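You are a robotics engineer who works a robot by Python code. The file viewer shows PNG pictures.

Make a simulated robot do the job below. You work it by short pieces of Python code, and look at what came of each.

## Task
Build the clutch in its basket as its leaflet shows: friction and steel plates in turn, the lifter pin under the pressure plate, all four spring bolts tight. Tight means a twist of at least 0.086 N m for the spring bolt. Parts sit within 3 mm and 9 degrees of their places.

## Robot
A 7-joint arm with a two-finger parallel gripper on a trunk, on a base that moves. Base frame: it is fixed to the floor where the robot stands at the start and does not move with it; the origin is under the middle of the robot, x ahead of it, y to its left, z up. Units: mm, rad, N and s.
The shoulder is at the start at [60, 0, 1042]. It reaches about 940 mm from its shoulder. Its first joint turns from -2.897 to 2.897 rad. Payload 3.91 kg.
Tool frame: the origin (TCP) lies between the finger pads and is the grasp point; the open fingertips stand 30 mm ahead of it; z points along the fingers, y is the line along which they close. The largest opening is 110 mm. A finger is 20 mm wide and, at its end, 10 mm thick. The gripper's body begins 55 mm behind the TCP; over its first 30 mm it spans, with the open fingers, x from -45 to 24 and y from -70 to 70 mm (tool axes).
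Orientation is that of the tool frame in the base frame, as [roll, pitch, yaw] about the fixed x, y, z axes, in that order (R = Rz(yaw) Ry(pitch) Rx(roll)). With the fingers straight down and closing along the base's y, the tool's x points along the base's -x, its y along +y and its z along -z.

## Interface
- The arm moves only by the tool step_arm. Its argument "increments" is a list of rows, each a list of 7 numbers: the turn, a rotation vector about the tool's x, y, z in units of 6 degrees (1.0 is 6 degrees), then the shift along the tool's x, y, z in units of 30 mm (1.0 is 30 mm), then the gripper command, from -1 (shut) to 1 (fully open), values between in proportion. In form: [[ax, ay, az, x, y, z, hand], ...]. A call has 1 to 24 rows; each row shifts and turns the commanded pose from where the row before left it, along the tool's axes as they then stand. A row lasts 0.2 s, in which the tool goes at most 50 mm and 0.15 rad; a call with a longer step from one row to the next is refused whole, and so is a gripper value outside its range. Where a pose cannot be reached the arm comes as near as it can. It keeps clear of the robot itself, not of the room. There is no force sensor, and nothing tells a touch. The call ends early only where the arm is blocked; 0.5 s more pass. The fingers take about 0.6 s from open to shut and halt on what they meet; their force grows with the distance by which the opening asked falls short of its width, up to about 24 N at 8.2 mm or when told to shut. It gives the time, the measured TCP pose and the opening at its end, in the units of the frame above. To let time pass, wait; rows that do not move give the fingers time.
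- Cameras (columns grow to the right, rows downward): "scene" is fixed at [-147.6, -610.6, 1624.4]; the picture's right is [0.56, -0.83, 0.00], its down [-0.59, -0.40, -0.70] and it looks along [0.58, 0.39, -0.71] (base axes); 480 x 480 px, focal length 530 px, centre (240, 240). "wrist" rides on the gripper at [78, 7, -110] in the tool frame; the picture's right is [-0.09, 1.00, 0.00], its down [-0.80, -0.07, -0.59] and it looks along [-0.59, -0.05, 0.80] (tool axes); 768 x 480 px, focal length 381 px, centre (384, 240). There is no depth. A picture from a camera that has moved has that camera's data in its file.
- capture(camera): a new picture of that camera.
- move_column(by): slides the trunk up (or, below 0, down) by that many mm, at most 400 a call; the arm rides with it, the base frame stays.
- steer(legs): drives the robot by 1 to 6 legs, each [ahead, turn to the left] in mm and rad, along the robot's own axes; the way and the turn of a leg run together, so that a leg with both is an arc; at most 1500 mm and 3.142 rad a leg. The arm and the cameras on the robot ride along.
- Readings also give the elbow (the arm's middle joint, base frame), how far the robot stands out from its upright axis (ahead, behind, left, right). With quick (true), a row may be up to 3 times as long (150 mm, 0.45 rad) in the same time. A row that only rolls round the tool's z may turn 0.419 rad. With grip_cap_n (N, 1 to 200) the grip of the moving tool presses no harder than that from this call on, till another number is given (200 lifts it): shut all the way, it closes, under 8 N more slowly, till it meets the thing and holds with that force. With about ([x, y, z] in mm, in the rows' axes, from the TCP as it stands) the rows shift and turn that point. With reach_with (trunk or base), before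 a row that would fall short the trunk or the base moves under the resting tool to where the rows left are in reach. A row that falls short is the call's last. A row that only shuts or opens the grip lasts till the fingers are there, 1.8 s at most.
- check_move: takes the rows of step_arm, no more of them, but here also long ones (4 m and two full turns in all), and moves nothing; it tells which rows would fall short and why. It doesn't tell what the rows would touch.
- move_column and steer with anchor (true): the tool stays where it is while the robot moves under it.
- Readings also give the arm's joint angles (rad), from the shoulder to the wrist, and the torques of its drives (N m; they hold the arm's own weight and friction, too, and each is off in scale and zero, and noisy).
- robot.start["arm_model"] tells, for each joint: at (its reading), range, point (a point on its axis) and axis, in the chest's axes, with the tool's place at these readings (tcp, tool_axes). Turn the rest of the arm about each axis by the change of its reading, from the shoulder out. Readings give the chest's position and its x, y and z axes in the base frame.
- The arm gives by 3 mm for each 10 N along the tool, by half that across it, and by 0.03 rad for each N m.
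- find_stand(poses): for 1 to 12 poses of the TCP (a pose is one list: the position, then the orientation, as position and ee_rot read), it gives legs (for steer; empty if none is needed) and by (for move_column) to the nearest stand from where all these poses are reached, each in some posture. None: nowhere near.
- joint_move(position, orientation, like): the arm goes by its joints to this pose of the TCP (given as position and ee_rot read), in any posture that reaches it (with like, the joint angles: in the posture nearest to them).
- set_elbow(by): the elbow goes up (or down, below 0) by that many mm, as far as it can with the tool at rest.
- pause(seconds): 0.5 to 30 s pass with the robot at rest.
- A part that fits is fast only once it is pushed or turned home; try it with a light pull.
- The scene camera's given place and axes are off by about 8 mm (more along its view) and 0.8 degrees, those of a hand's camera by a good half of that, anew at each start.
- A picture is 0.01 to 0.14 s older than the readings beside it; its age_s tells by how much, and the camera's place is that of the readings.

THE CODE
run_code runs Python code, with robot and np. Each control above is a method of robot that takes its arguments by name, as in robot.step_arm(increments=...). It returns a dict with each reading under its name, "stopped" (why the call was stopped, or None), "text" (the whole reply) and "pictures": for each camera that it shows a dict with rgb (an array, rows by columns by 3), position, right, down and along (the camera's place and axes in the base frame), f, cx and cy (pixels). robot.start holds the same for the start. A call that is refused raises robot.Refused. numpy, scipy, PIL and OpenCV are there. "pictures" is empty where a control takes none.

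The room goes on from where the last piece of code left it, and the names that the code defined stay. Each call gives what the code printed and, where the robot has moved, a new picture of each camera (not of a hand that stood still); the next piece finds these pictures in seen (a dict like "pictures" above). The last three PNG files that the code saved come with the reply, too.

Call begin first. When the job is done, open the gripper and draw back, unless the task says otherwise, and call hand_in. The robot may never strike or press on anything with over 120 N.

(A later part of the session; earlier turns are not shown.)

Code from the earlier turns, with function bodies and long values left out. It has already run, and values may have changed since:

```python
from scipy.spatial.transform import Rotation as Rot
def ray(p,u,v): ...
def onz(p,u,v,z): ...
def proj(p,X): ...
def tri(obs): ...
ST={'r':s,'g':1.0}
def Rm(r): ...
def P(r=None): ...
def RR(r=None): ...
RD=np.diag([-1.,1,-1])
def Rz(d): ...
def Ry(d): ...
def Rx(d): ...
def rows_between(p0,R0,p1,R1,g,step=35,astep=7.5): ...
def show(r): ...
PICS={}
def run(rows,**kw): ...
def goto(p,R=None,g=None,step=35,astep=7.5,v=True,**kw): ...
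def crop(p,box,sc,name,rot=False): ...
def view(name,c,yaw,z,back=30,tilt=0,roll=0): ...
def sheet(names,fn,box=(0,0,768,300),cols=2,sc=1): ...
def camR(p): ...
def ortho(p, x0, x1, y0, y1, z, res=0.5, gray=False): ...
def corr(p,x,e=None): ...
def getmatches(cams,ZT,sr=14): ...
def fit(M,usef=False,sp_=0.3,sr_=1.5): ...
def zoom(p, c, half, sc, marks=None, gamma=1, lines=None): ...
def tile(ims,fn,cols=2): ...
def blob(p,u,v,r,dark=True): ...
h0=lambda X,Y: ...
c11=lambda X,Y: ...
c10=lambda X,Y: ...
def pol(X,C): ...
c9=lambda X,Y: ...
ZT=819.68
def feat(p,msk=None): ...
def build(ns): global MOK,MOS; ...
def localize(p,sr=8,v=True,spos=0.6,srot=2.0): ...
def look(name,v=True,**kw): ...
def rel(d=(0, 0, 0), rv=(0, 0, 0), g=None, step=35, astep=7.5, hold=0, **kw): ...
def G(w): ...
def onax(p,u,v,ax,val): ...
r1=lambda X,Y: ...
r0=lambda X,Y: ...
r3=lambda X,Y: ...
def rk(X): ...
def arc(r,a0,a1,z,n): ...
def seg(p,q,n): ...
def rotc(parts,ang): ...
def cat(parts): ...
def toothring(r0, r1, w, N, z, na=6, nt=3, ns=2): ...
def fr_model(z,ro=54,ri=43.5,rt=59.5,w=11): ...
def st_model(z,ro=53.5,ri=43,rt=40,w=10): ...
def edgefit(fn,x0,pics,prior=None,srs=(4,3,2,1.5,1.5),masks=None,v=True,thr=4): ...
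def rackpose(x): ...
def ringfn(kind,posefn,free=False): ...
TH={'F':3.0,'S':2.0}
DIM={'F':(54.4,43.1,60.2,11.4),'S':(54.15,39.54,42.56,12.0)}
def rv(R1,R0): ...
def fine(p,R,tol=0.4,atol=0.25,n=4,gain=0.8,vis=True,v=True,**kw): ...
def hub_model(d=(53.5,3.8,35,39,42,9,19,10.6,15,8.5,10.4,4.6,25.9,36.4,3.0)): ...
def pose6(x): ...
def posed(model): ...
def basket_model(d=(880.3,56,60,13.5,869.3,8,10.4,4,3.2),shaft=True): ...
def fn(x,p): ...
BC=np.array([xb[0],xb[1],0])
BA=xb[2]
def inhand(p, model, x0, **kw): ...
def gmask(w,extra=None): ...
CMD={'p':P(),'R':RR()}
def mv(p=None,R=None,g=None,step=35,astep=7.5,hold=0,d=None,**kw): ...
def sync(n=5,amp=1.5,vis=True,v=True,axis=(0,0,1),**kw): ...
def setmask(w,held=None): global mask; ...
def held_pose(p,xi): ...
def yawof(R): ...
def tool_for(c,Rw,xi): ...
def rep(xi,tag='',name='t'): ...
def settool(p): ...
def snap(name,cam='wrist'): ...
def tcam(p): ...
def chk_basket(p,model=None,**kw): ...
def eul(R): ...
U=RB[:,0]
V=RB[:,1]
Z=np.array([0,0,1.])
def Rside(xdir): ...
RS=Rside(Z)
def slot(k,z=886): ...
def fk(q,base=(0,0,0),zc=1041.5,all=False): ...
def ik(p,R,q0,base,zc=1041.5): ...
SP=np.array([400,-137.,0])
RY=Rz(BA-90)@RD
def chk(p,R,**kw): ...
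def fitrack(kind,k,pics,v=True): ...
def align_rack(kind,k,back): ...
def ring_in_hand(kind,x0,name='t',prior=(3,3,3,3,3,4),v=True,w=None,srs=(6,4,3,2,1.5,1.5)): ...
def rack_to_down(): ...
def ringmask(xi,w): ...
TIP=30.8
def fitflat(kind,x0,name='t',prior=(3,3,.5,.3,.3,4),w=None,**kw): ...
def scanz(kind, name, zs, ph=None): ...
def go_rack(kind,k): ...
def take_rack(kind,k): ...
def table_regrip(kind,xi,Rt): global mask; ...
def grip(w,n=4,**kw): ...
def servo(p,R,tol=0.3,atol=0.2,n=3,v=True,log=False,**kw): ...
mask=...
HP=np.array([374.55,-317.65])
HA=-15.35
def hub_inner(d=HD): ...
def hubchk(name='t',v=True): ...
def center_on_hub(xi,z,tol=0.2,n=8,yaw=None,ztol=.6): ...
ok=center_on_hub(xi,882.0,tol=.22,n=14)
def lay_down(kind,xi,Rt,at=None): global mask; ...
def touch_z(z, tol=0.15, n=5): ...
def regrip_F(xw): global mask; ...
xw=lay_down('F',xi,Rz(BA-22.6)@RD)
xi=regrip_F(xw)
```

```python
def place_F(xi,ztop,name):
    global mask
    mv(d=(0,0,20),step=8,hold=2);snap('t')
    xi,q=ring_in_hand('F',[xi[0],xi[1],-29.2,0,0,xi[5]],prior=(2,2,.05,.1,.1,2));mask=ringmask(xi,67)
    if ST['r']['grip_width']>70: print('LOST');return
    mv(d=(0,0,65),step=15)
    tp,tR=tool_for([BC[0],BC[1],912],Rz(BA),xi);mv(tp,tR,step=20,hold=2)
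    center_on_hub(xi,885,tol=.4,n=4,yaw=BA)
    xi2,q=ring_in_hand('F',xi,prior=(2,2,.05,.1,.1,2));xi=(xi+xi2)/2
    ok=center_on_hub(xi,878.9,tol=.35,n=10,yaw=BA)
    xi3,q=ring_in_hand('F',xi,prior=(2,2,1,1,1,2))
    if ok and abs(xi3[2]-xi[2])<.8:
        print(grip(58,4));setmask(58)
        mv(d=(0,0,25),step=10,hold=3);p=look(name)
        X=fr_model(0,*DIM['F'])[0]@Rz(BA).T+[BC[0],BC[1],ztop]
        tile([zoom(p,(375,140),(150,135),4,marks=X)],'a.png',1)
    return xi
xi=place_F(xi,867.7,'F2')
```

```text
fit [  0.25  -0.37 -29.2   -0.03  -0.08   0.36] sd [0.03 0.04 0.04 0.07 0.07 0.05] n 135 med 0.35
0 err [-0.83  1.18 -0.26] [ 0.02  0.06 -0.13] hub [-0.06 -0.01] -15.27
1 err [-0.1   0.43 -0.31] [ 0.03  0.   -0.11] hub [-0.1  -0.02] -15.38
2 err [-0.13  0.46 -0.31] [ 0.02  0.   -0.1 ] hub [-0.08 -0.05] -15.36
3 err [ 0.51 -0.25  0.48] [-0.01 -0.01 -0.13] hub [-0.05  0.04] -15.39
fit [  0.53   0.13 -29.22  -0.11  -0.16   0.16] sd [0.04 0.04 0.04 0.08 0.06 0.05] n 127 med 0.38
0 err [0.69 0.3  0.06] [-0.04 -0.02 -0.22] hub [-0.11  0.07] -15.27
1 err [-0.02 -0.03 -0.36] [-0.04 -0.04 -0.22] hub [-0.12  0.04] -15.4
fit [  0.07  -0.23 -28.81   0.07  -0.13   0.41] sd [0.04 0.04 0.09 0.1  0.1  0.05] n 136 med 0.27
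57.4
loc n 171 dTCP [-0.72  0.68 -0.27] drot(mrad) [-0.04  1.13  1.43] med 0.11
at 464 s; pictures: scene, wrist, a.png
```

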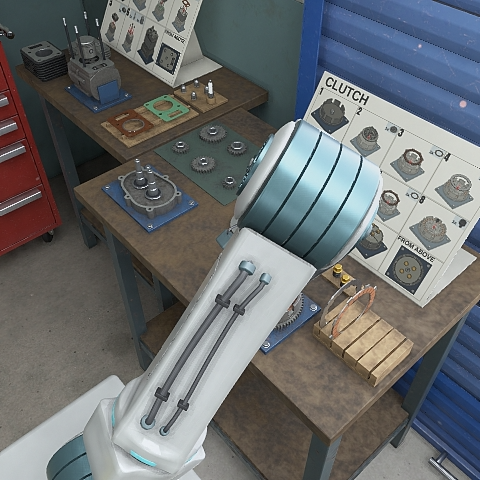

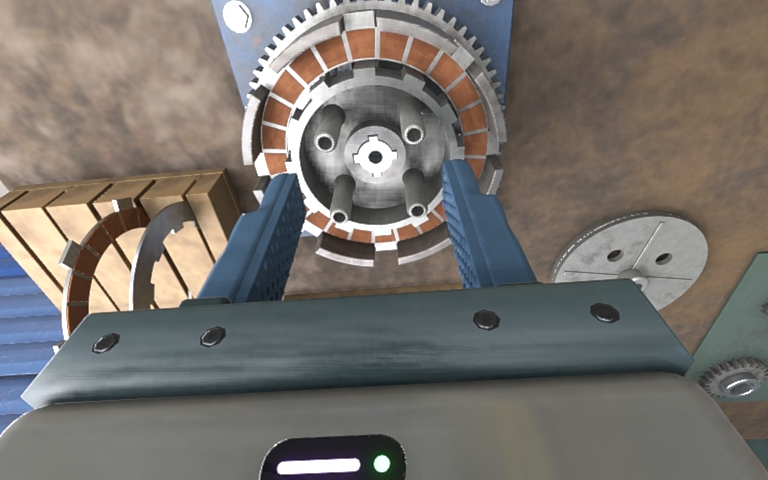

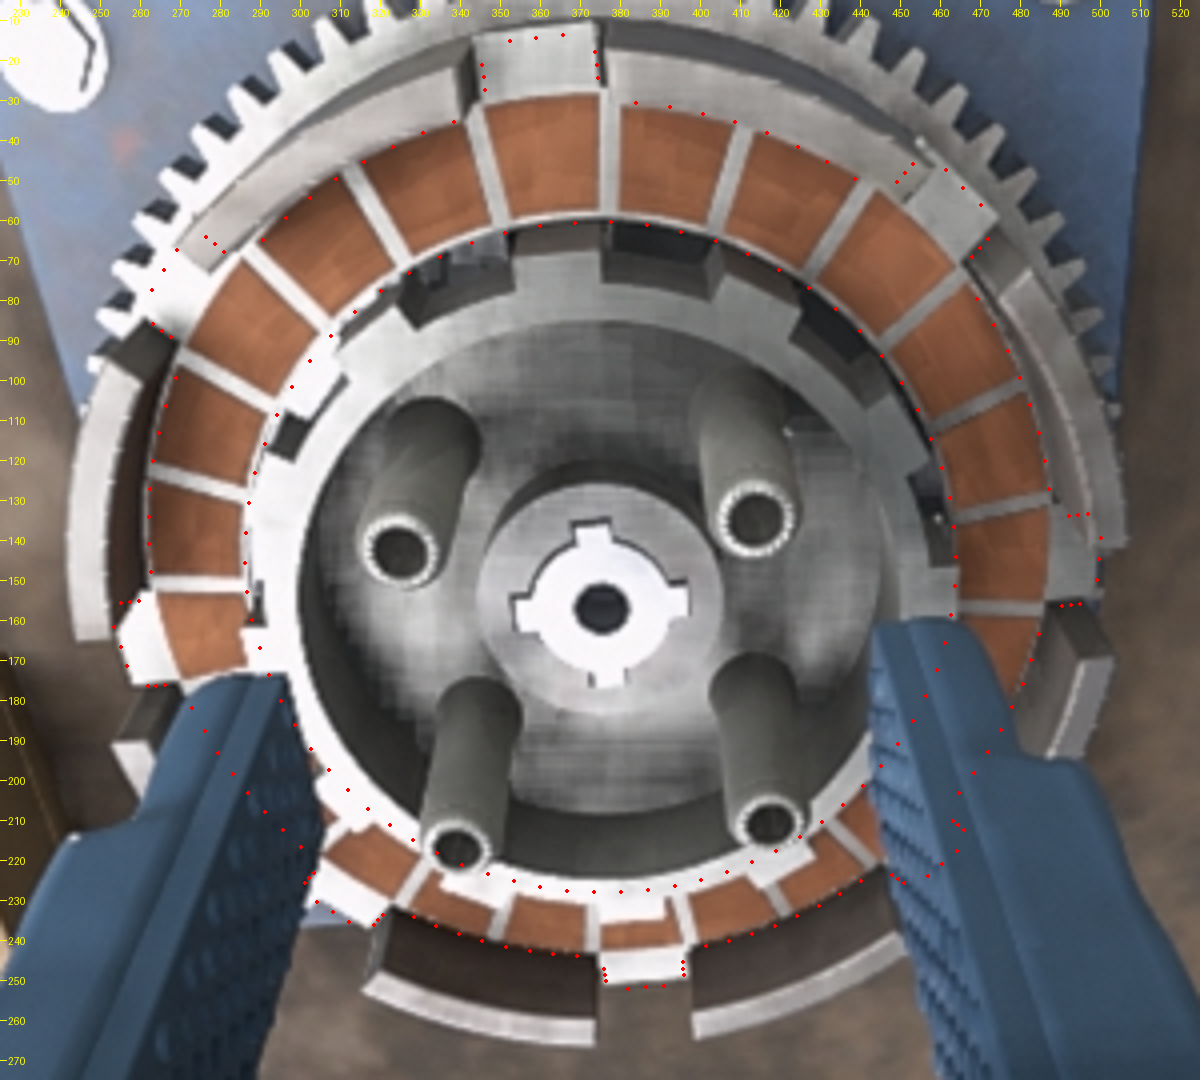

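```python
def RU(d): return Rot.from_rotvec(U*d,degrees=True).as_matrix()
def align_p(kind,k,back,th):
    p=snap('s');x=fitrack(kind,k,[p]);c,R=rackpose(x);zt=(RU(-th)@RS)[:,2]
    mv(d=c-zt*back-p['tp'],step=8,hold=2);return x
def go_rack_p(kind,k,th):
    z=886 if kind=='F' else 882;R=RU(-th)@RS
    p=CMD['p'].copy();p[2]=1050;mv(p,g=G(42));setmask(42)
    mv(slot(1,1060)-V*90,RY)
    mv(slot(1,1000)-V*60,R)
    mv(slot(k,z)-R[:,2]*90,R,step=20)
    mv(slot(k,z)-R[:,2]*55,R,step=15,hold=2)
    print(ST['r']['joint angles'])
    return align_p(kind,k,45,th)
TH4=16
x=go_rack_p('F',4,TH4)
```

```text
[1.009, 1.133, 0.841, 1.742, 0.483, 1.093, 0.887]
fit [  0.56  27.97 886.74  -0.03   0.03  21.91] sd [0.04 0.11 0.07 0.08 0.08 0.07] n 85 med 0.23
at 475 s; pictures: scene, wrist
```

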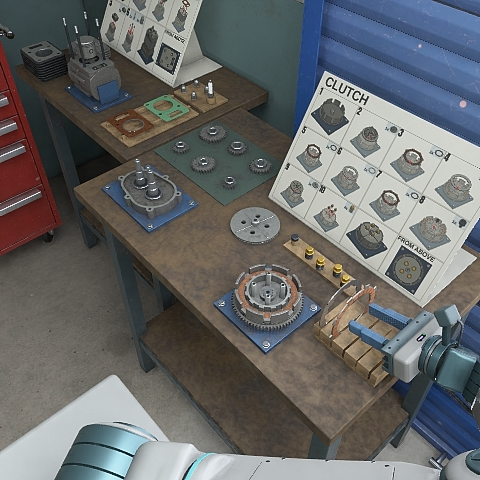

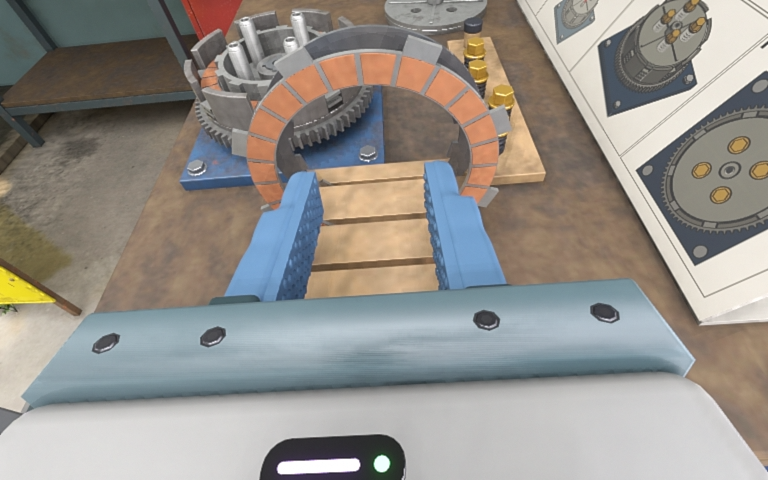

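```python
def take_rack_p(kind,k,th):
    align_p(kind,k,22,th)
    p=snap('s2');x=fitrack(kind,k,[p]);print('ring in tool',p['tR'].T@(rackpose(x)[0]-p['tp']))
    print(grip(59 if kind=='F' else 52,3));print(grip(80 if kind=='F' else 73,6))
    snap('t');xi,q=ring_in_hand(kind,[0,0,-22,0,th,22.5 if kind=='F' else 0])
    mv(d=(0,0,6),step=3,hold=1);snap('t');xi,q=ring_in_hand(kind,xi)
    if abs(xi[0])>3: print('not following');return xi
    mv(d=(0,0,32),step=8,hold=1);snap('t');xi,q=ring_in_hand(kind,xi);print(ST['r']['grip_width'])
    return xi
xi=take_rack_p('F',4,TH4)
```

```text
fit [  1.03  26.6  886.58  -0.09  -0.05  21.7 ] sd [0.04 0.1  0.07 0.09 0.07 0.08] n 84 med 0.21
fit [  0.96  27.54 887.18  -0.1   -0.02  21.61] sd [0.04 0.08 0.07 0.08 0.07 0.08] n 85 med 0.24
ring in tool [-0.31 -0.04 23.11]
59.5
68.0
fit [  0.44  -0.01 -23.51   0.12  15.32  21.52] sd [0.06 0.04 0.11 0.11 0.11 0.08] n 72 med 0.21
fit [  0.41   0.01 -23.5    0.2   15.26  21.51] sd [0.05 0.04 0.1  0.1  0.09 0.07] n 79 med 0.21
fit [  0.75  -0.31 -23.94   0.62  15.14  21.75] sd [0.05 0.04 0.11 0.1  0.07 0.07] n 119 med 0.21
68.0
at 485 s; pictures: scene, wrist
```

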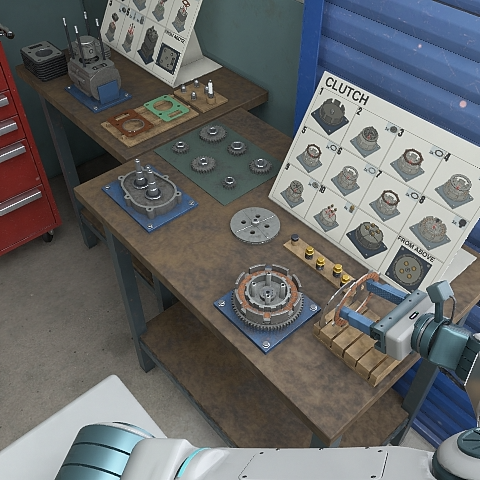

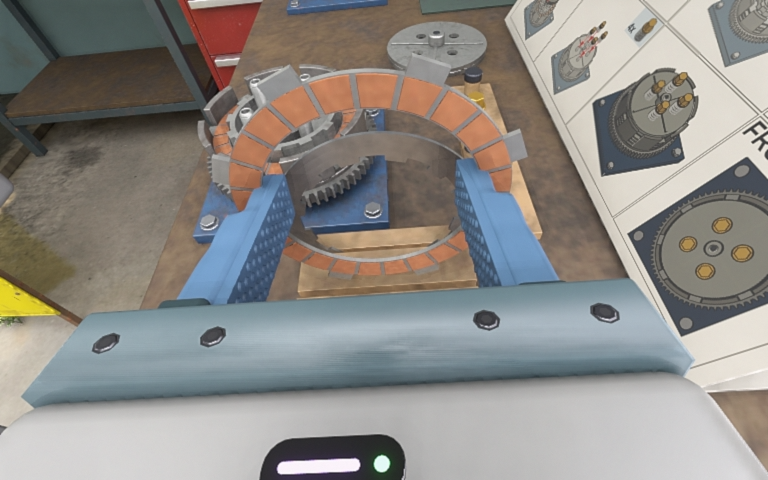

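```python
def lay_down_p(kind,xi,zbase,at,yaw=BA,ztop=None):
    global mask
    tp,tR=tool_for([at[0],at[1],1010],Rz(yaw),xi);mv(tp,tR,step=30)
    tp,tR=tool_for([at[0],at[1],855],Rz(yaw),xi);mv(tp,tR,step=25,hold=2)
    snap('t');xi,q=ring_in_hand(kind,xi);mask=ringmask(xi,ST['r']['grip_width'])
    th=np.radians(xi[4]);low=(TIP+xi[2])*np.cos(th)+10*np.sin(abs(th));print('tips below ring',low)
    tp,tR=tool_for([at[0],at[1],ZT+low+3],Rz(yaw),xi);servo(tp,tR,tol=.5,atol=.4,n=3,step=10)
    mv(d=(0,0,-2.0),hold=2,step=2);p=look('t',v=False);c,R=held_pose(p,xi);print(c)
    print(grip(58 if kind=='F' else 50,5));look('t',v=False)
    mv(d=(0,0,4));mv([c[0],c[1],ZT+TIP+15],Rz(yaw)@RD,hold=3);look('t',v=False)
    return fitflat(kind,[c[0],c[1],zbase+TH[kind]/2,0,0,yawof(R)],prior=(3,3,.3,.1,.1,4))
rack_to_down()
xF4=lay_down_p('F',xi,ZT,SP)
```

```text
fit [  0.91  -0.17 -22.83  -0.05  15.95  22.5 ] sd [0.04 0.03 0.09 0.07 0.06 0.04] n 122 med 0.21
tips below ring 10.40732459416752
servo 3 err [ 0.6  -0.33 -0.42] [-0.14 -0.07  0.02]
[ 400.48 -136.86  831.23]
57.8
fit [ 400.56 -137.09  821.64   -0.05    0.02  -15.2 ] sd [0.03 0.03 0.09 0.08 0.07 0.05] n 135 med 0.25
at 510 s; pictures: scene, wrist
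```

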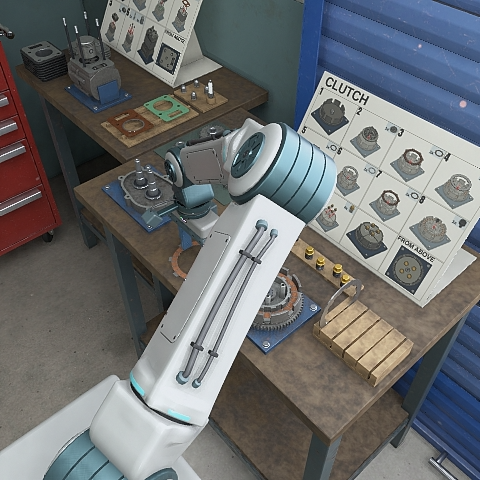

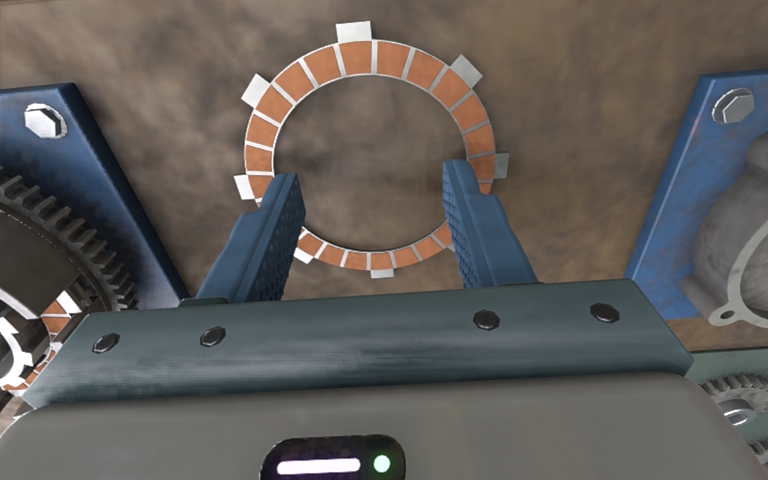

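```python
TH5=19
x=go_rack_p('S',5,TH5)
p=snap('s');x=fitrack('S',5,[p]);X=ringfn('S',rackpose)(x,p)[0];tile([zoom(p,(375,150),(150,140),4,marks=X)],'a.png',1)
```

```text
[1.065, 1.222, 1.012, 1.796, 0.29, 0.935, 1.059]
fit [  0.4   56.16 884.09  -0.12   0.03   0.06] sd [0.04 0.13 0.08 0.09 0.08 0.14] n 88 med 0.27
fit [ -0.56  55.89 883.08  -0.    -0.04   0.23] sd [0.04 0.11 0.08 0.09 0.07 0.1 ] n 104 med 0.16
at 522 s; pictures: scene, wrist, a.png
```

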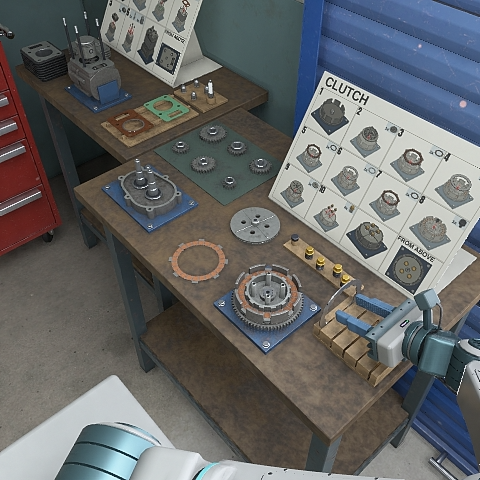

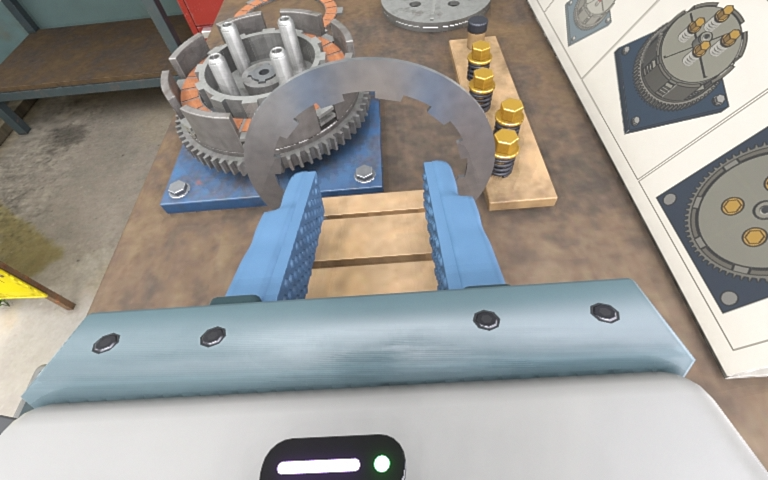

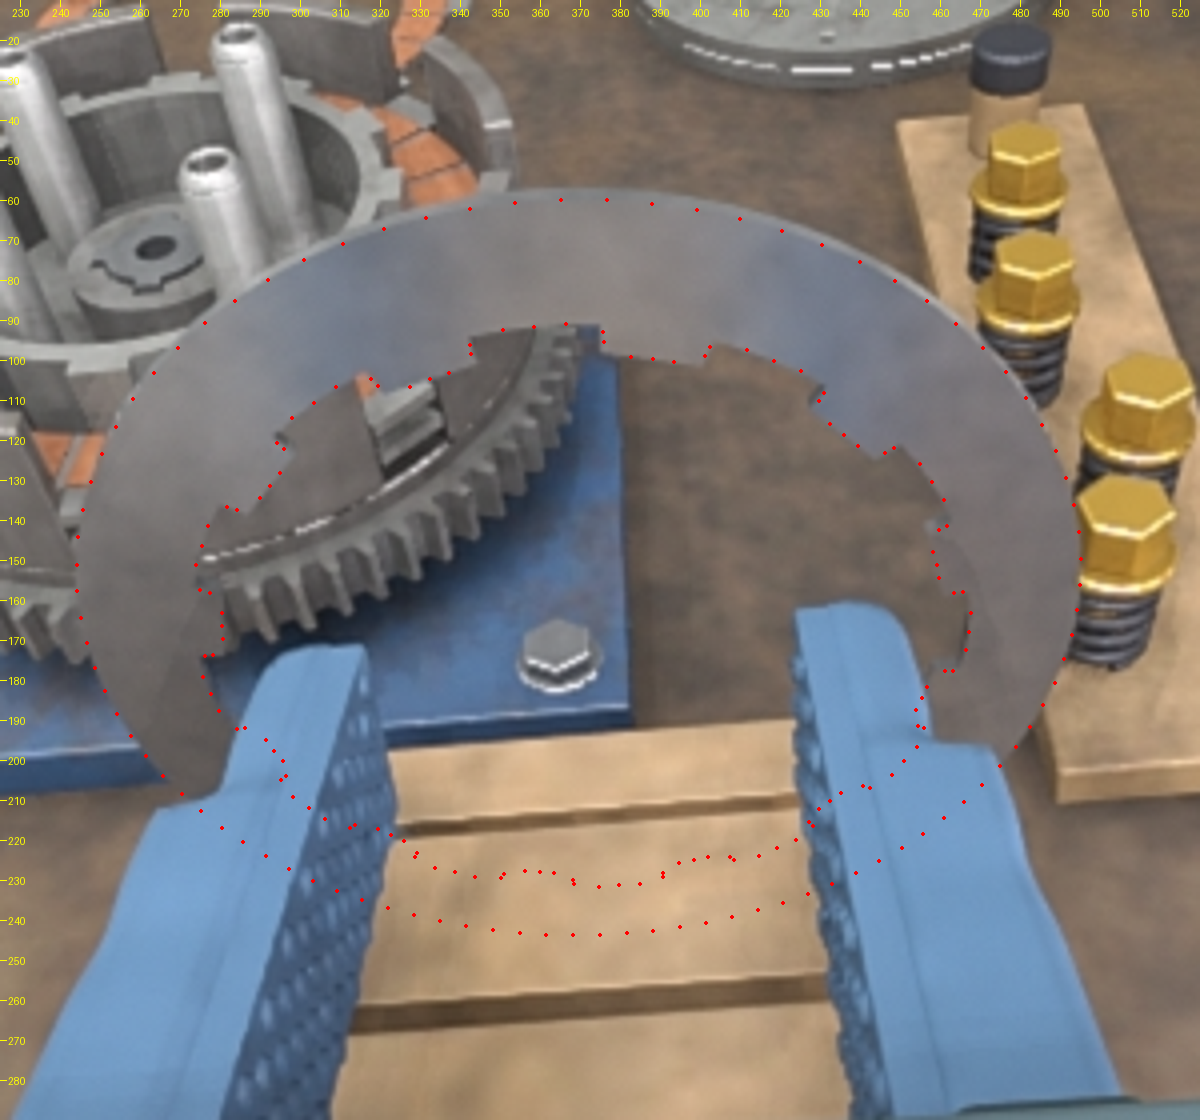

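```python
xi=take_rack_p('S',5,TH5)
```

```text
fit [ -0.56  55.98 883.01   0.    -0.05   0.19] sd [0.04 0.11 0.08 0.09 0.07 0.1 ] n 104 med 0.16
fit [  1.75  55.43 882.98  -0.02  -0.11   0.34] sd [0.03 0.08 0.07 0.09 0.07 0.1 ] n 103 med 0.17
ring in tool [-0.84  0.13 22.06]
52.0
58.9
fit [  0.82  -0.1  -22.11  -0.    17.91  -0.16] sd [0.07 0.04 0.11 0.11 0.15 0.12] n 88 med 0.18
fit [ -0.38  -0.29 -22.4    0.01  20.78   0.02] sd [0.07 0.04 0.13 0.11 0.1  0.1 ] n 92 med 0.2
fit [ -0.08  -0.18 -22.62   0.08  20.45  -0.25] sd [0.05 0.03 0.1  0.1  0.07 0.08] n 113 med 0.21
58.9
at 533 s; pictures: scene, wrist
```

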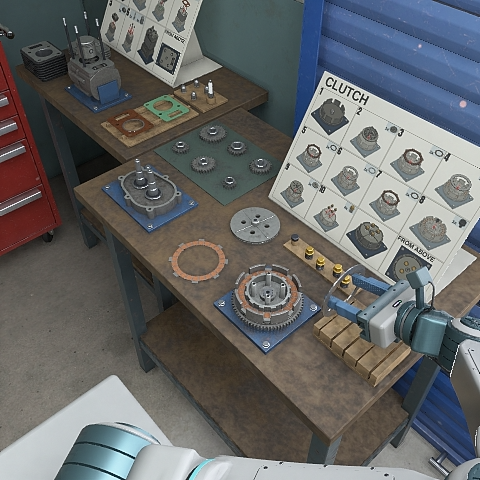

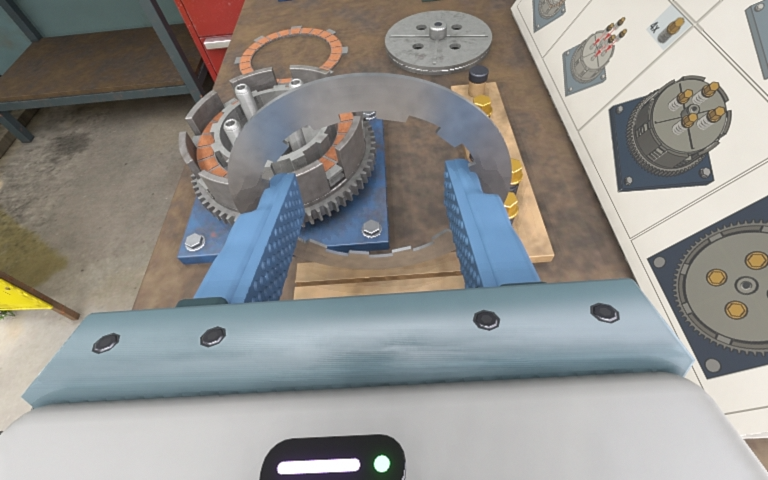

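```python
rack_to_down()
xw=lay_down_p('S',xi,ZT+3,xF4[:2])
X=st_model(1,*DIM['S'])[0]@Rz(xw[5]).T+xw[:3]
tile([zoom(PICS['t'],(375,150),(150,135),4,marks=X)],'a.png',1)
```

```text
fit [  0.33  -0.22 -22.24  -0.14  18.98  -0.45] sd [0.04 0.03 0.09 0.07 0.06 0.08] n 150 med 0.23
tips below ring 11.351011431581316
servo 0 err [-0.07  0.44  0.28] [ 0.09 -0.03 -0.07]
[ 400.56 -136.41  832.73]
50.1
fit [ 400.44 -136.35  823.41   -0.04    0.    -15.35] sd [0.04 0.03 0.1  0.09 0.08 0.08] n 144 med 0.27
at 553 s; pictures: scene, wrist, a.png
```

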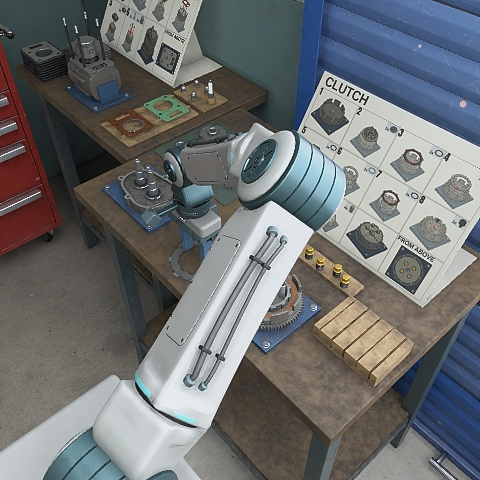

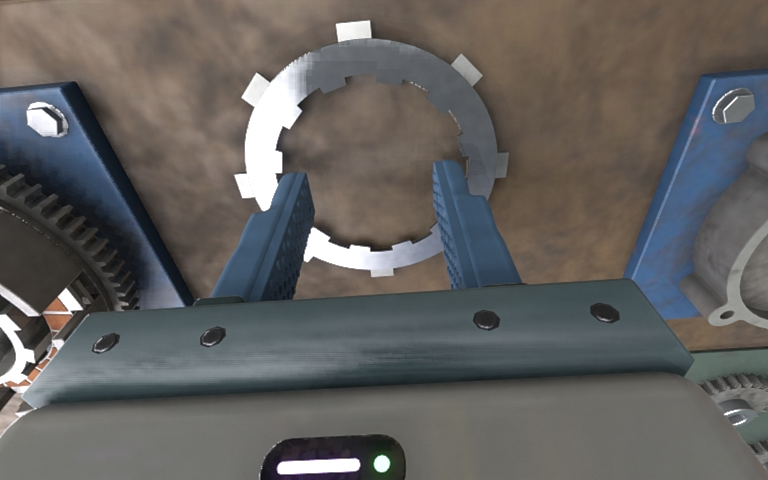

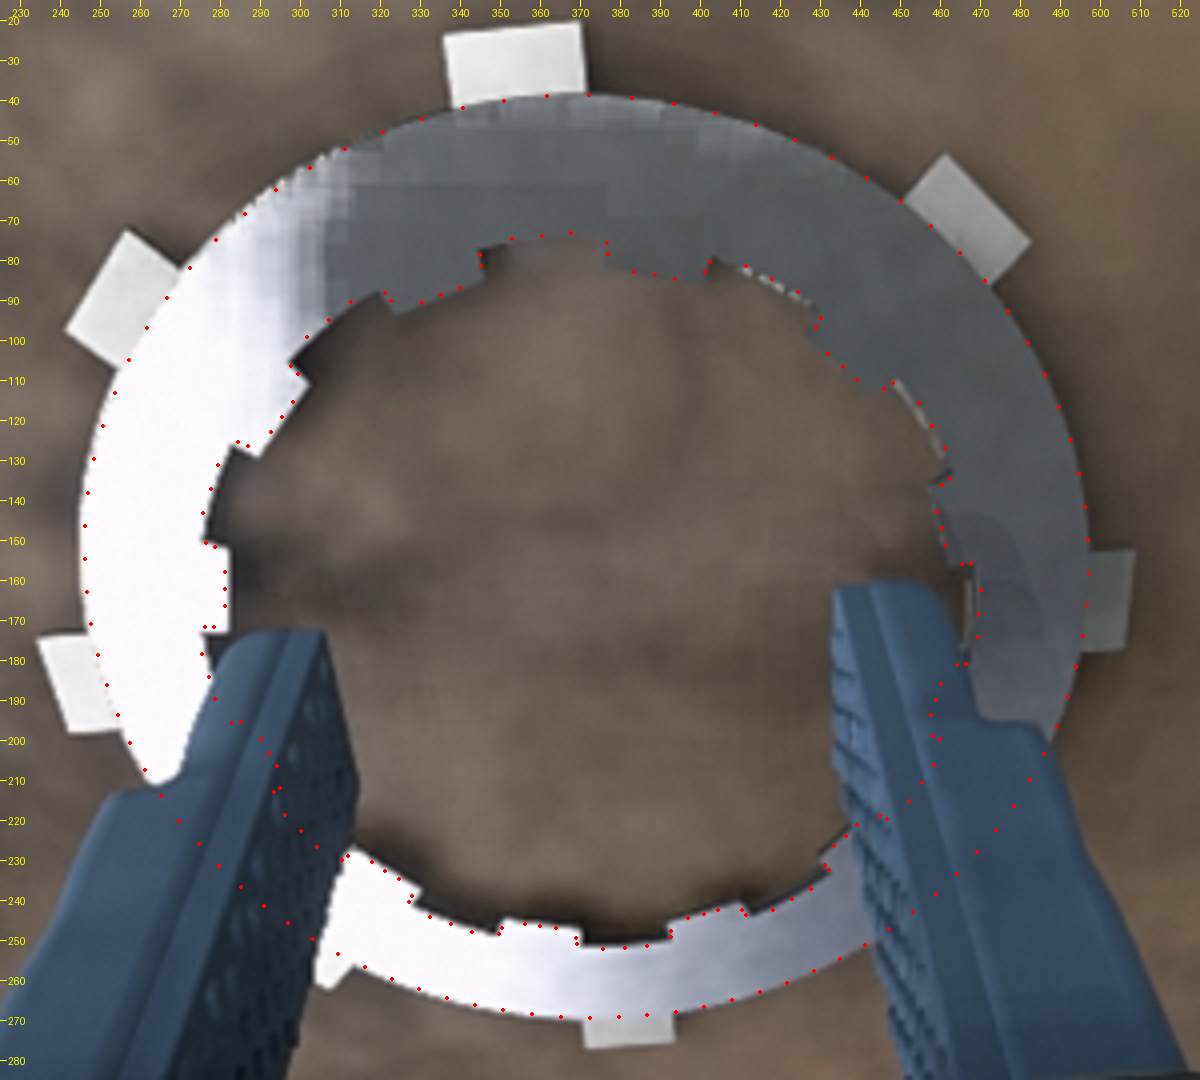

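```python
Rg=Rz(xw[5])@RD
servo([xw[0],xw[1],ZT+TIP+3.5],Rg,tol=.5,atol=.3,n=3,step=5)
mv([xw[0],xw[1],ZT+TIP+1.0],hold=3,step=2);touch_z(ZT+TIP+.7,tol=.25)
print(grip(55,3),grip(67,5));print(look('t',v=False)['tp'][2]-ZT)
xi,q=ring_in_hand('S',[0,0,-27.5,0,0,0])
mv(d=(0,0,6),step=2.5,hold=2);look('t',v=False);xi,q=ring_in_hand('S',xi);print(ST['r']['grip_width'])
mv(d=(0,0,20),step=6,hold=2);look('t',v=False);xi,q=ring_in_hand('S',xi);print(ST['r']['grip_width'])
```

```text
servo 3 err [0.14 0.03 0.3 ] [ 0.17 -0.14  0.16]
height over target -0.54
55.2 58.7
30.649516539803585
fit [ -0.5   -0.18 -27.13   0.07   0.13  -0.23] sd [0.04 0.03 0.1  0.14 0.12 0.07] n 134 med 0.23
fit [ -0.53  -0.17 -27.12  -0.3   -0.05  -0.34] sd [0.04 0.03 0.09 0.15 0.11 0.07] n 125 med 0.25
58.7
fit [ -0.45  -0.09 -26.88  -0.74   0.34   0.19] sd [0.03 0.03 0.09 0.14 0.1  0.07] n 137 med 0.23
58.7
at 570 s; pictures: scene, wrist
```

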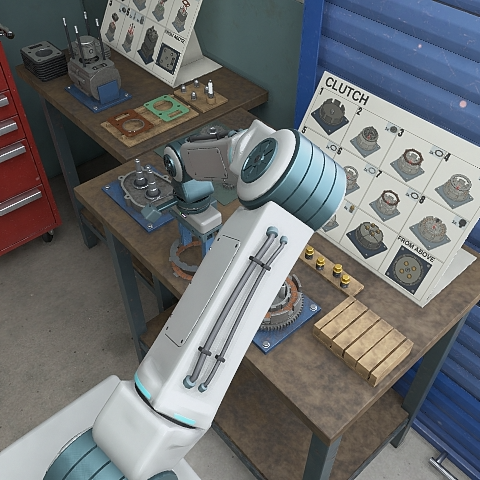

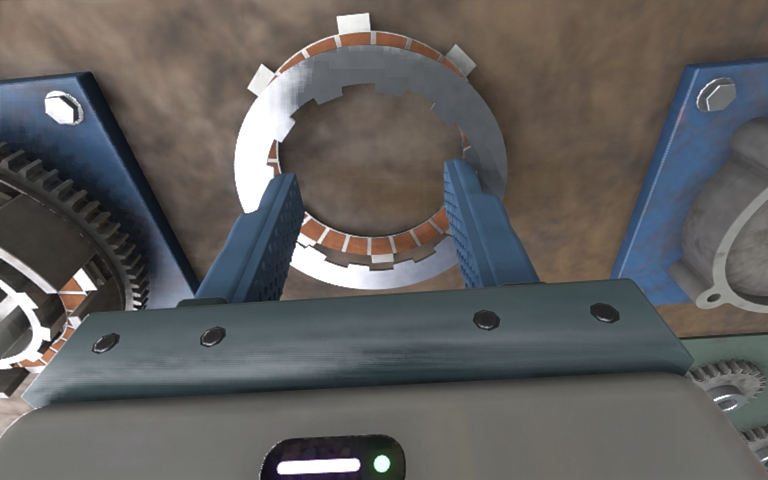

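```python
xi=np.array([-0.5,-0.16,-27.1,-0.1,0.05,-0.25]);mask=ringmask(xi,59)
mv(d=(0,0,60),step=15)
tp,tR=tool_for([BC[0],BC[1],914],Rz(HA),xi);mv(tp,tR,step=20,hold=2)
snap('t');xa,q=ring_in_hand('S',xi,prior=(2,2,.05,.1,.1,2))
center_on_hub(xi,885,tol=.4,n=4)
xb_,q=ring_in_hand('S',xi,prior=(2,2,.05,.1,.1,2));xi=(xi+xa+xb_)/3
ok=center_on_hub(xi,881.0,tol=.2,n=16)
if ok:
    print(grip(50,4));setmask(50)
    mv(d=(0,0,25),step=8,hold=3);p=look('S2')
    X=st_model(0,*DIM['S'])[0]@Rz(HA).T+[HP[0],HP[1],869.7]
    tile([zoom(p,(375,140),(150,135),4,marks=X)],'a.png',1)
```

```text
fit [ -0.5   -0.21 -27.08  -0.19   0.01  -0.29] sd [0.03 0.03 0.04 0.08 0.07 0.06] n 134 med 0.24
0 err [ 0.45  1.04 -1.11] [ 0.06  0.05 -0.07] hub [-0.12  0.15] -15.4
1 err [-0.38  0.5  -0.25] [ 0.12  0.1  -0.08] hub [-0.14 -0.08] -15.37
2 err [-0.33  0.5  -0.26] [ 0.13  0.11 -0.08] hub [-0.11 -0.11] -15.36
3 err [ 0.3  -0.27  0.53] [ 0.16  0.14 -0.07] hub [-0.06 -0.14] -15.39
fit [ -0.53  -0.22 -27.09  -0.14   0.01  -0.32] sd [0.03 0.03 0.04 0.08 0.07 0.07] n 128 med 0.26
0 err [ 0.41 -0.17  0.13] [ 0.02  0.1  -0.1 ] hub [-0.07  0.04] -15.38
1 err [ 0.47 -0.14  0.23] [ 0.01  0.09 -0.11] hub [-0.1   0.16] -15.32
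2 err [ 0.47 -0.13  0.22] [ 0.01  0.09 -0.11] hub [-0.08  0.14] -15.37
3 err [-0.87  0.13  0.01] [ 0.09  0.15 -0.09] hub [-0.07  0.05] -15.31
4 err [ 0.12  0.82 -0.34] [-0.03  0.07 -0.12] hub [-0.04  0.19] -15.3
5 err [-0.14 -0.5   0.43] [ 0.05  0.16 -0.09] hub [0.03 0.07] -15.24
6 err [ 0.14 -0.39 -0.44] [-0.02  0.08 -0.13] hub [-0.09  0.2 ] -15.28
7 err [ 0.06 -0.51 -0.36] [ 0.07  0.07 -0.11] hub [-0.16 -0.14] -15.33
8 err [-0.33  0.62  0.25] [-0.05  0.06 -0.12] hub [-0.02  0.16] -15.25
9 err [ 0.36 -0.25 -0.04] [-0.01  0.09 -0.12] hub [-0.01  0.15] -15.3
10 err [-0.15  0.61 -0.28] [ 0.    0.07 -0.11] hub [-0.07  0.13] -15.31
11 err [ 0.56 -0.21 -0.56] [ 0.01  0.1  -0.11] hub [-0.06  0.1 ] -15.41
12 err [ 0.61 -0.15  0.21] [ 0.05  0.11 -0.1 ] hub [-0.06  0.01] -15.39
13 err [-0.71  0.22 -0.09] [ 0.02  0.1  -0.12] hub [-0.07  0.12] -15.38
14 err [-0.71  0.24 -0.1 ] [ 0.02  0.11 -0.12] hub [-0.04  0.13] -15.38
15 err [-0.09 -0.5   0.66] [-0.01  0.08 -0.12] hub [-0.02  0.15] -15.26
at 606 s; pictures: scene, wrist
```

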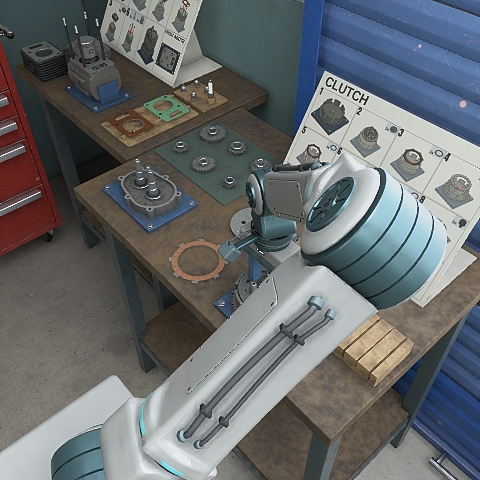

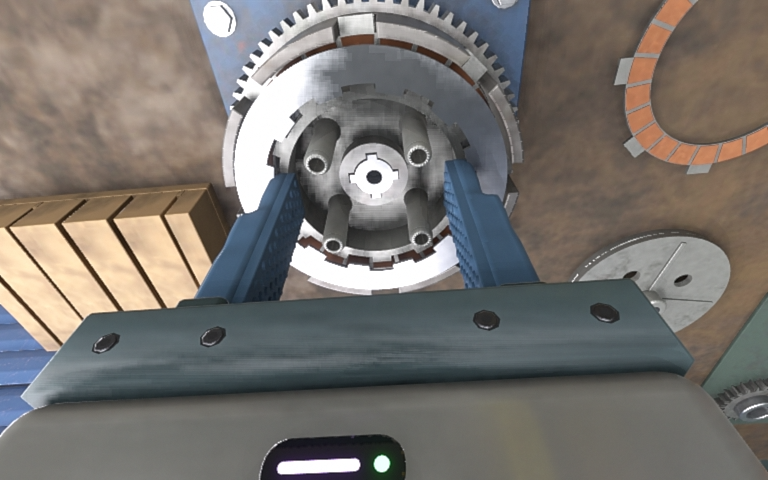

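```python
rng=np.random.default_rng(0)
def center_on_hub(xi,z,tol=0.2,n=8,yaw=None,ztol=.7,gain=.35,lift=3):
    yaw=HA if yaw is None else yaw
    tp,tR=tool_for([HP[0],HP[1],z],Rz(yaw),xi)
    for i in range(n):
        if i: mv(tp+Z*lift*(1+rng.random())+np.r_[rng.normal(size=2)*.3,0],tR)
        mv(tp,tR,step=5,hold=3);p=look('t',v=False);c,R=held_pose(p,xi);xh=hubchk(v=False)
        e=np.r_[c[:2]-(xh[:2]+HP)/2,c[2]-z];a=rv(p['tR'],tR)
        print(i,'err',e,a,'hub',xh[:2]-HP,round(xh[5],2))
        if np.linalg.norm(e[:2])<tol and abs(e[2])<ztol and abs(a[2])<.5 and abs(a[:2]).max()<.45: return True
        g=.7 if np.linalg.norm(e)>1.2 else gain
        CMD['p']=CMD['p']+e*g;CMD['R']=Rot.from_rotvec(a*.5*(np.abs(a)>.2),degrees=True).as_matrix()@CMD['R']
    return False
ok=center_on_hub(xi,881.0,tol=.22,n=20)
if ok:
    print(grip(50,4));setmask(50)
    mv(d=(0,0,25),step=8,hold=3);p=look('S2')
    X=st_model(0,*DIM['S'])[0]@Rz(HA).T+[HP[0],HP[1],869.7]
    tile([zoom(p,(375,140),(150,135),4,marks=X)],'a.png',1)
```

```text
0 err [0.28 0.91 0.34] [ 0.02  0.07 -0.11] hub [-0.07  0.09] -15.41
1 err [ 0.29  0.   -0.  ] [ 0.01  0.07 -0.11] hub [-0.1   0.08] -15.41
2 err [-0.24 -0.43  0.15] [ 0.08  0.14 -0.09] hub [-0.04 -0.07] -15.41
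3 err [ 0.08 -0.32 -0.12] [ 0.05  0.14 -0.1 ] hub [0.02 0.04] -15.33
4 err [ 0.58 -0.18  0.1 ] [ 0.04  0.17 -0.1 ] hub [0.04 0.07] -15.27
5 err [-0.18 -0.35 -0.45] [-0.02  0.04 -0.11] hub [-0.07  0.13] -15.38
6 err [-0.03  0.12 -0.01] [-0.02  0.03 -0.11] hub [-0.14  0.13] -15.29
49.8
loc n 121 dTCP [-1.09 -0.63 -0.14] drot(mrad) [-0.47  2.49 -1.14] med 0.09
at 626 s; pictures: scene, wrist, a.png
```

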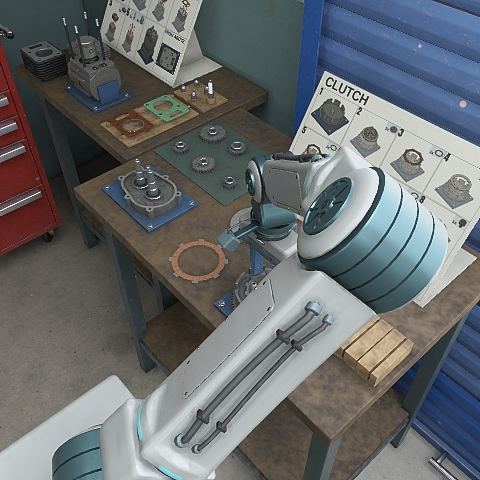

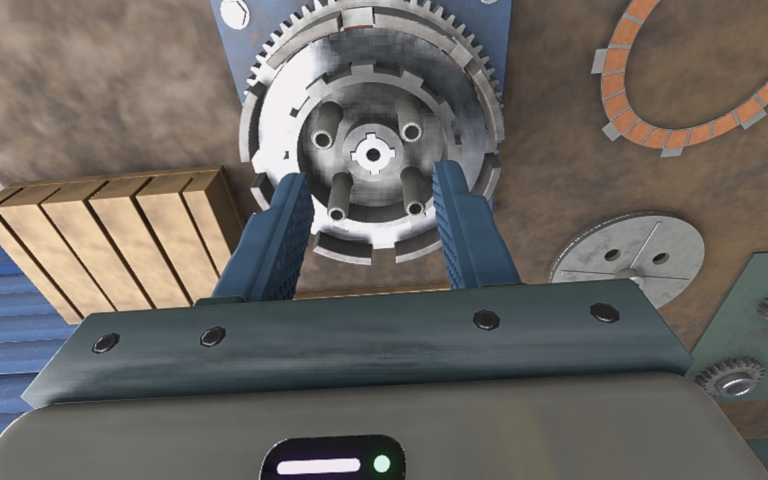

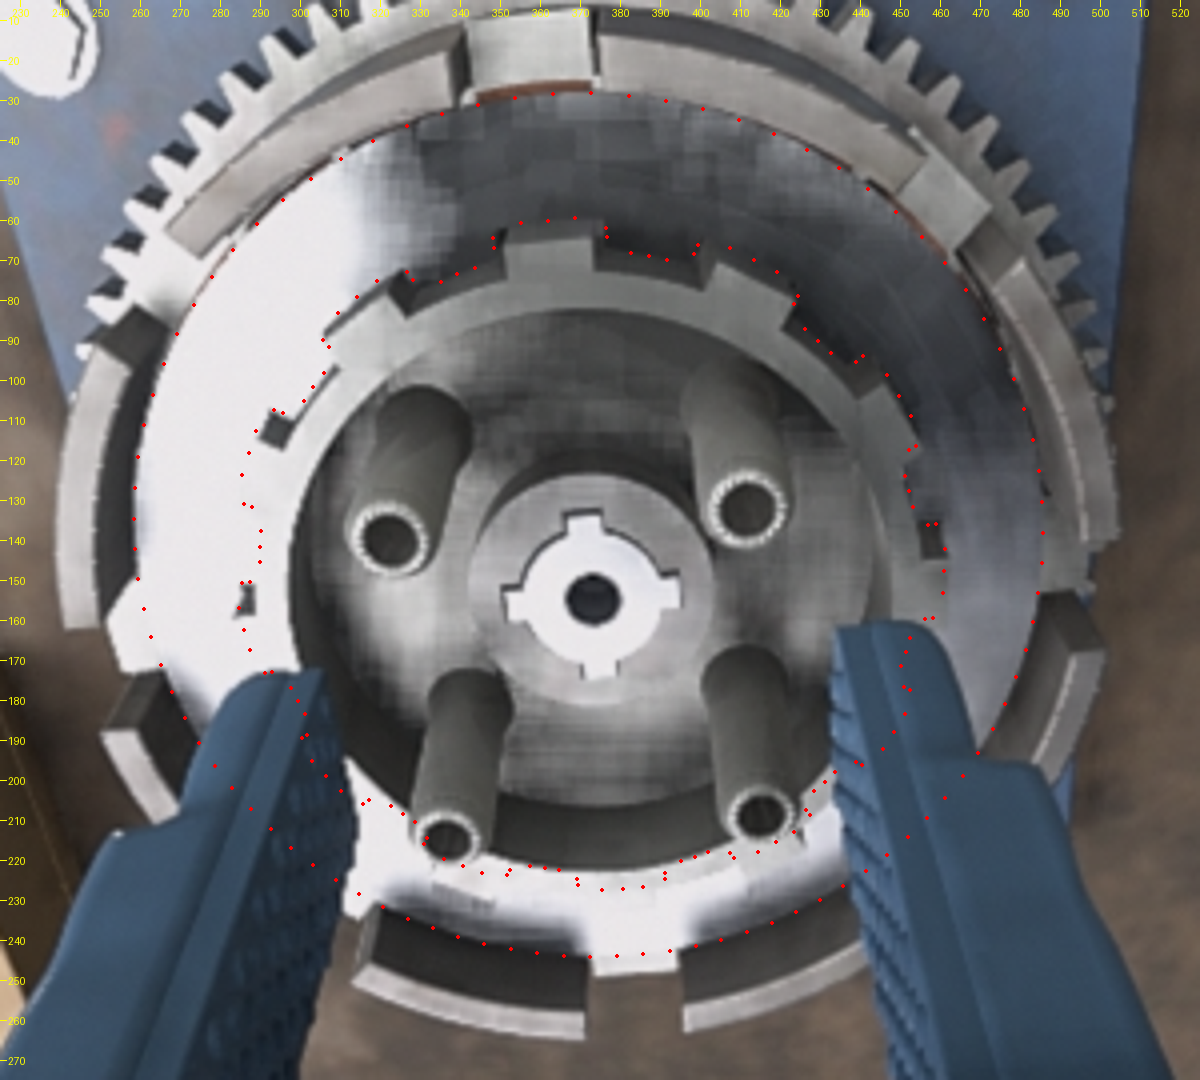

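```python
mv(d=(0,0,25));r=robot.set_elbow(by=80);ST['r']=r;print(r['elbow'],r['joint angles'])
grip(58);setmask(58)
mv([xF4[0],xF4[1],960],Rz(xF4[5])@RD);mv([xF4[0],xF4[1],ZT+TIP+15],step=20,hold=3);look('t')
xw=fitflat('F',xF4,prior=(3,3,.3,.1,.1,4))
xi=regrip_F(xw)
```

```text
[109.8, -401.8, 1378.6] [-0.042, 0.396, 0.442, 1.988, -0.227, 0.803, 0.614]
loc n 55 dTCP [-1.06 -1.21 -0.18] drot(mrad) [-1.13 -0.1  -2.99] med 0.16
fit [ 400.48 -137.28  821.71   -0.02    0.1   -14.82] sd [0.03 0.03 0.08 0.08 0.07 0.05] n 132 med 0.23
servo 0 err [-0.52  0.02  0.57] [ 0.22 -0.09  0.11]
height over target -0.19
63.7 67.1
30.61348795176832
fit [  0.78  -0.1  -28.69  -0.32   0.01  -0.67] sd [0.03 0.03 0.08 0.11 0.08 0.05] n 120 med 0.2
67.1
at 649 s; pictures: scene, wrist
```

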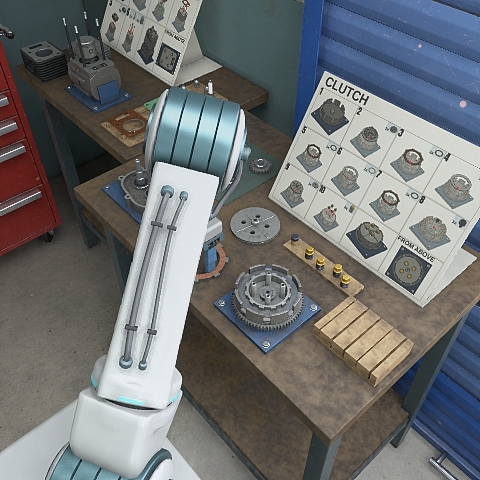

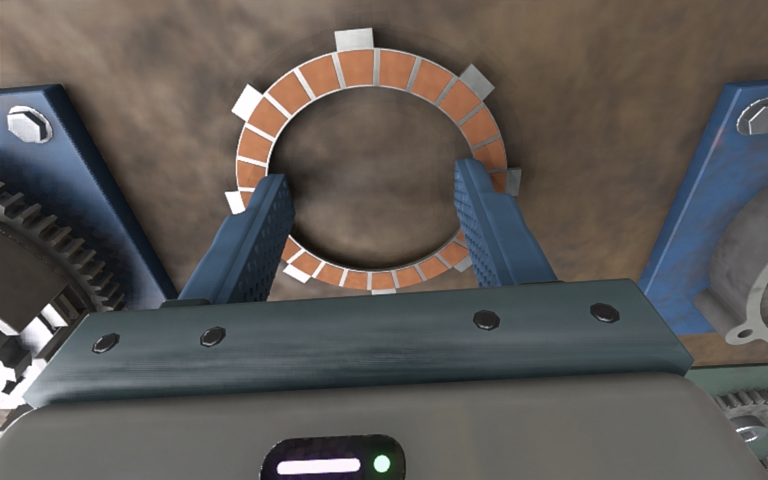

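```python
xi=place_F(xi,872.9,'F3')
```

```text
fit [  0.84  -0.19 -29.16  -0.12   0.03  -0.62] sd [0.03 0.03 0.04 0.08 0.07 0.05] n 133 med 0.36
0 err [0.15 0.46 0.24] [-0.01 -0.02 -0.02] hub [-0.16  0.11] -15.23
1 err [-0.35  0.34  0.05] [ 0.03  0.04 -0.01] hub [-0.06  0.05] -15.34
2 err [-0.05  0.43 -0.23] [ 0.02  0.05 -0.02] hub [-0.05  0.05] -15.31
3 err [ 0.59  0.09 -0.37] [ 0.03  0.04 -0.  ] hub [-0.09  0.03] -15.31
fit [  0.73  -0.15 -29.14  -0.2    0.03  -0.63] sd [0.03 0.03 0.04 0.08 0.07 0.05] n 131 med 0.35
0 err [-0.19  0.02 -0.16] [-0.04  0.04 -0.05] hub [-0.08  0.1 ] -15.33
fit [  0.65  -0.17 -28.9   -0.35  -0.15  -0.52] sd [0.03 0.03 0.08 0.11 0.09 0.05] n 132 med 0.24
57.3
loc n 165 dTCP [0.09 0.68 0.57] drot(mrad) [-1.12 -0.75  0.19] med 0.11
at 670 s; pictures: scene, wrist, a.png
```

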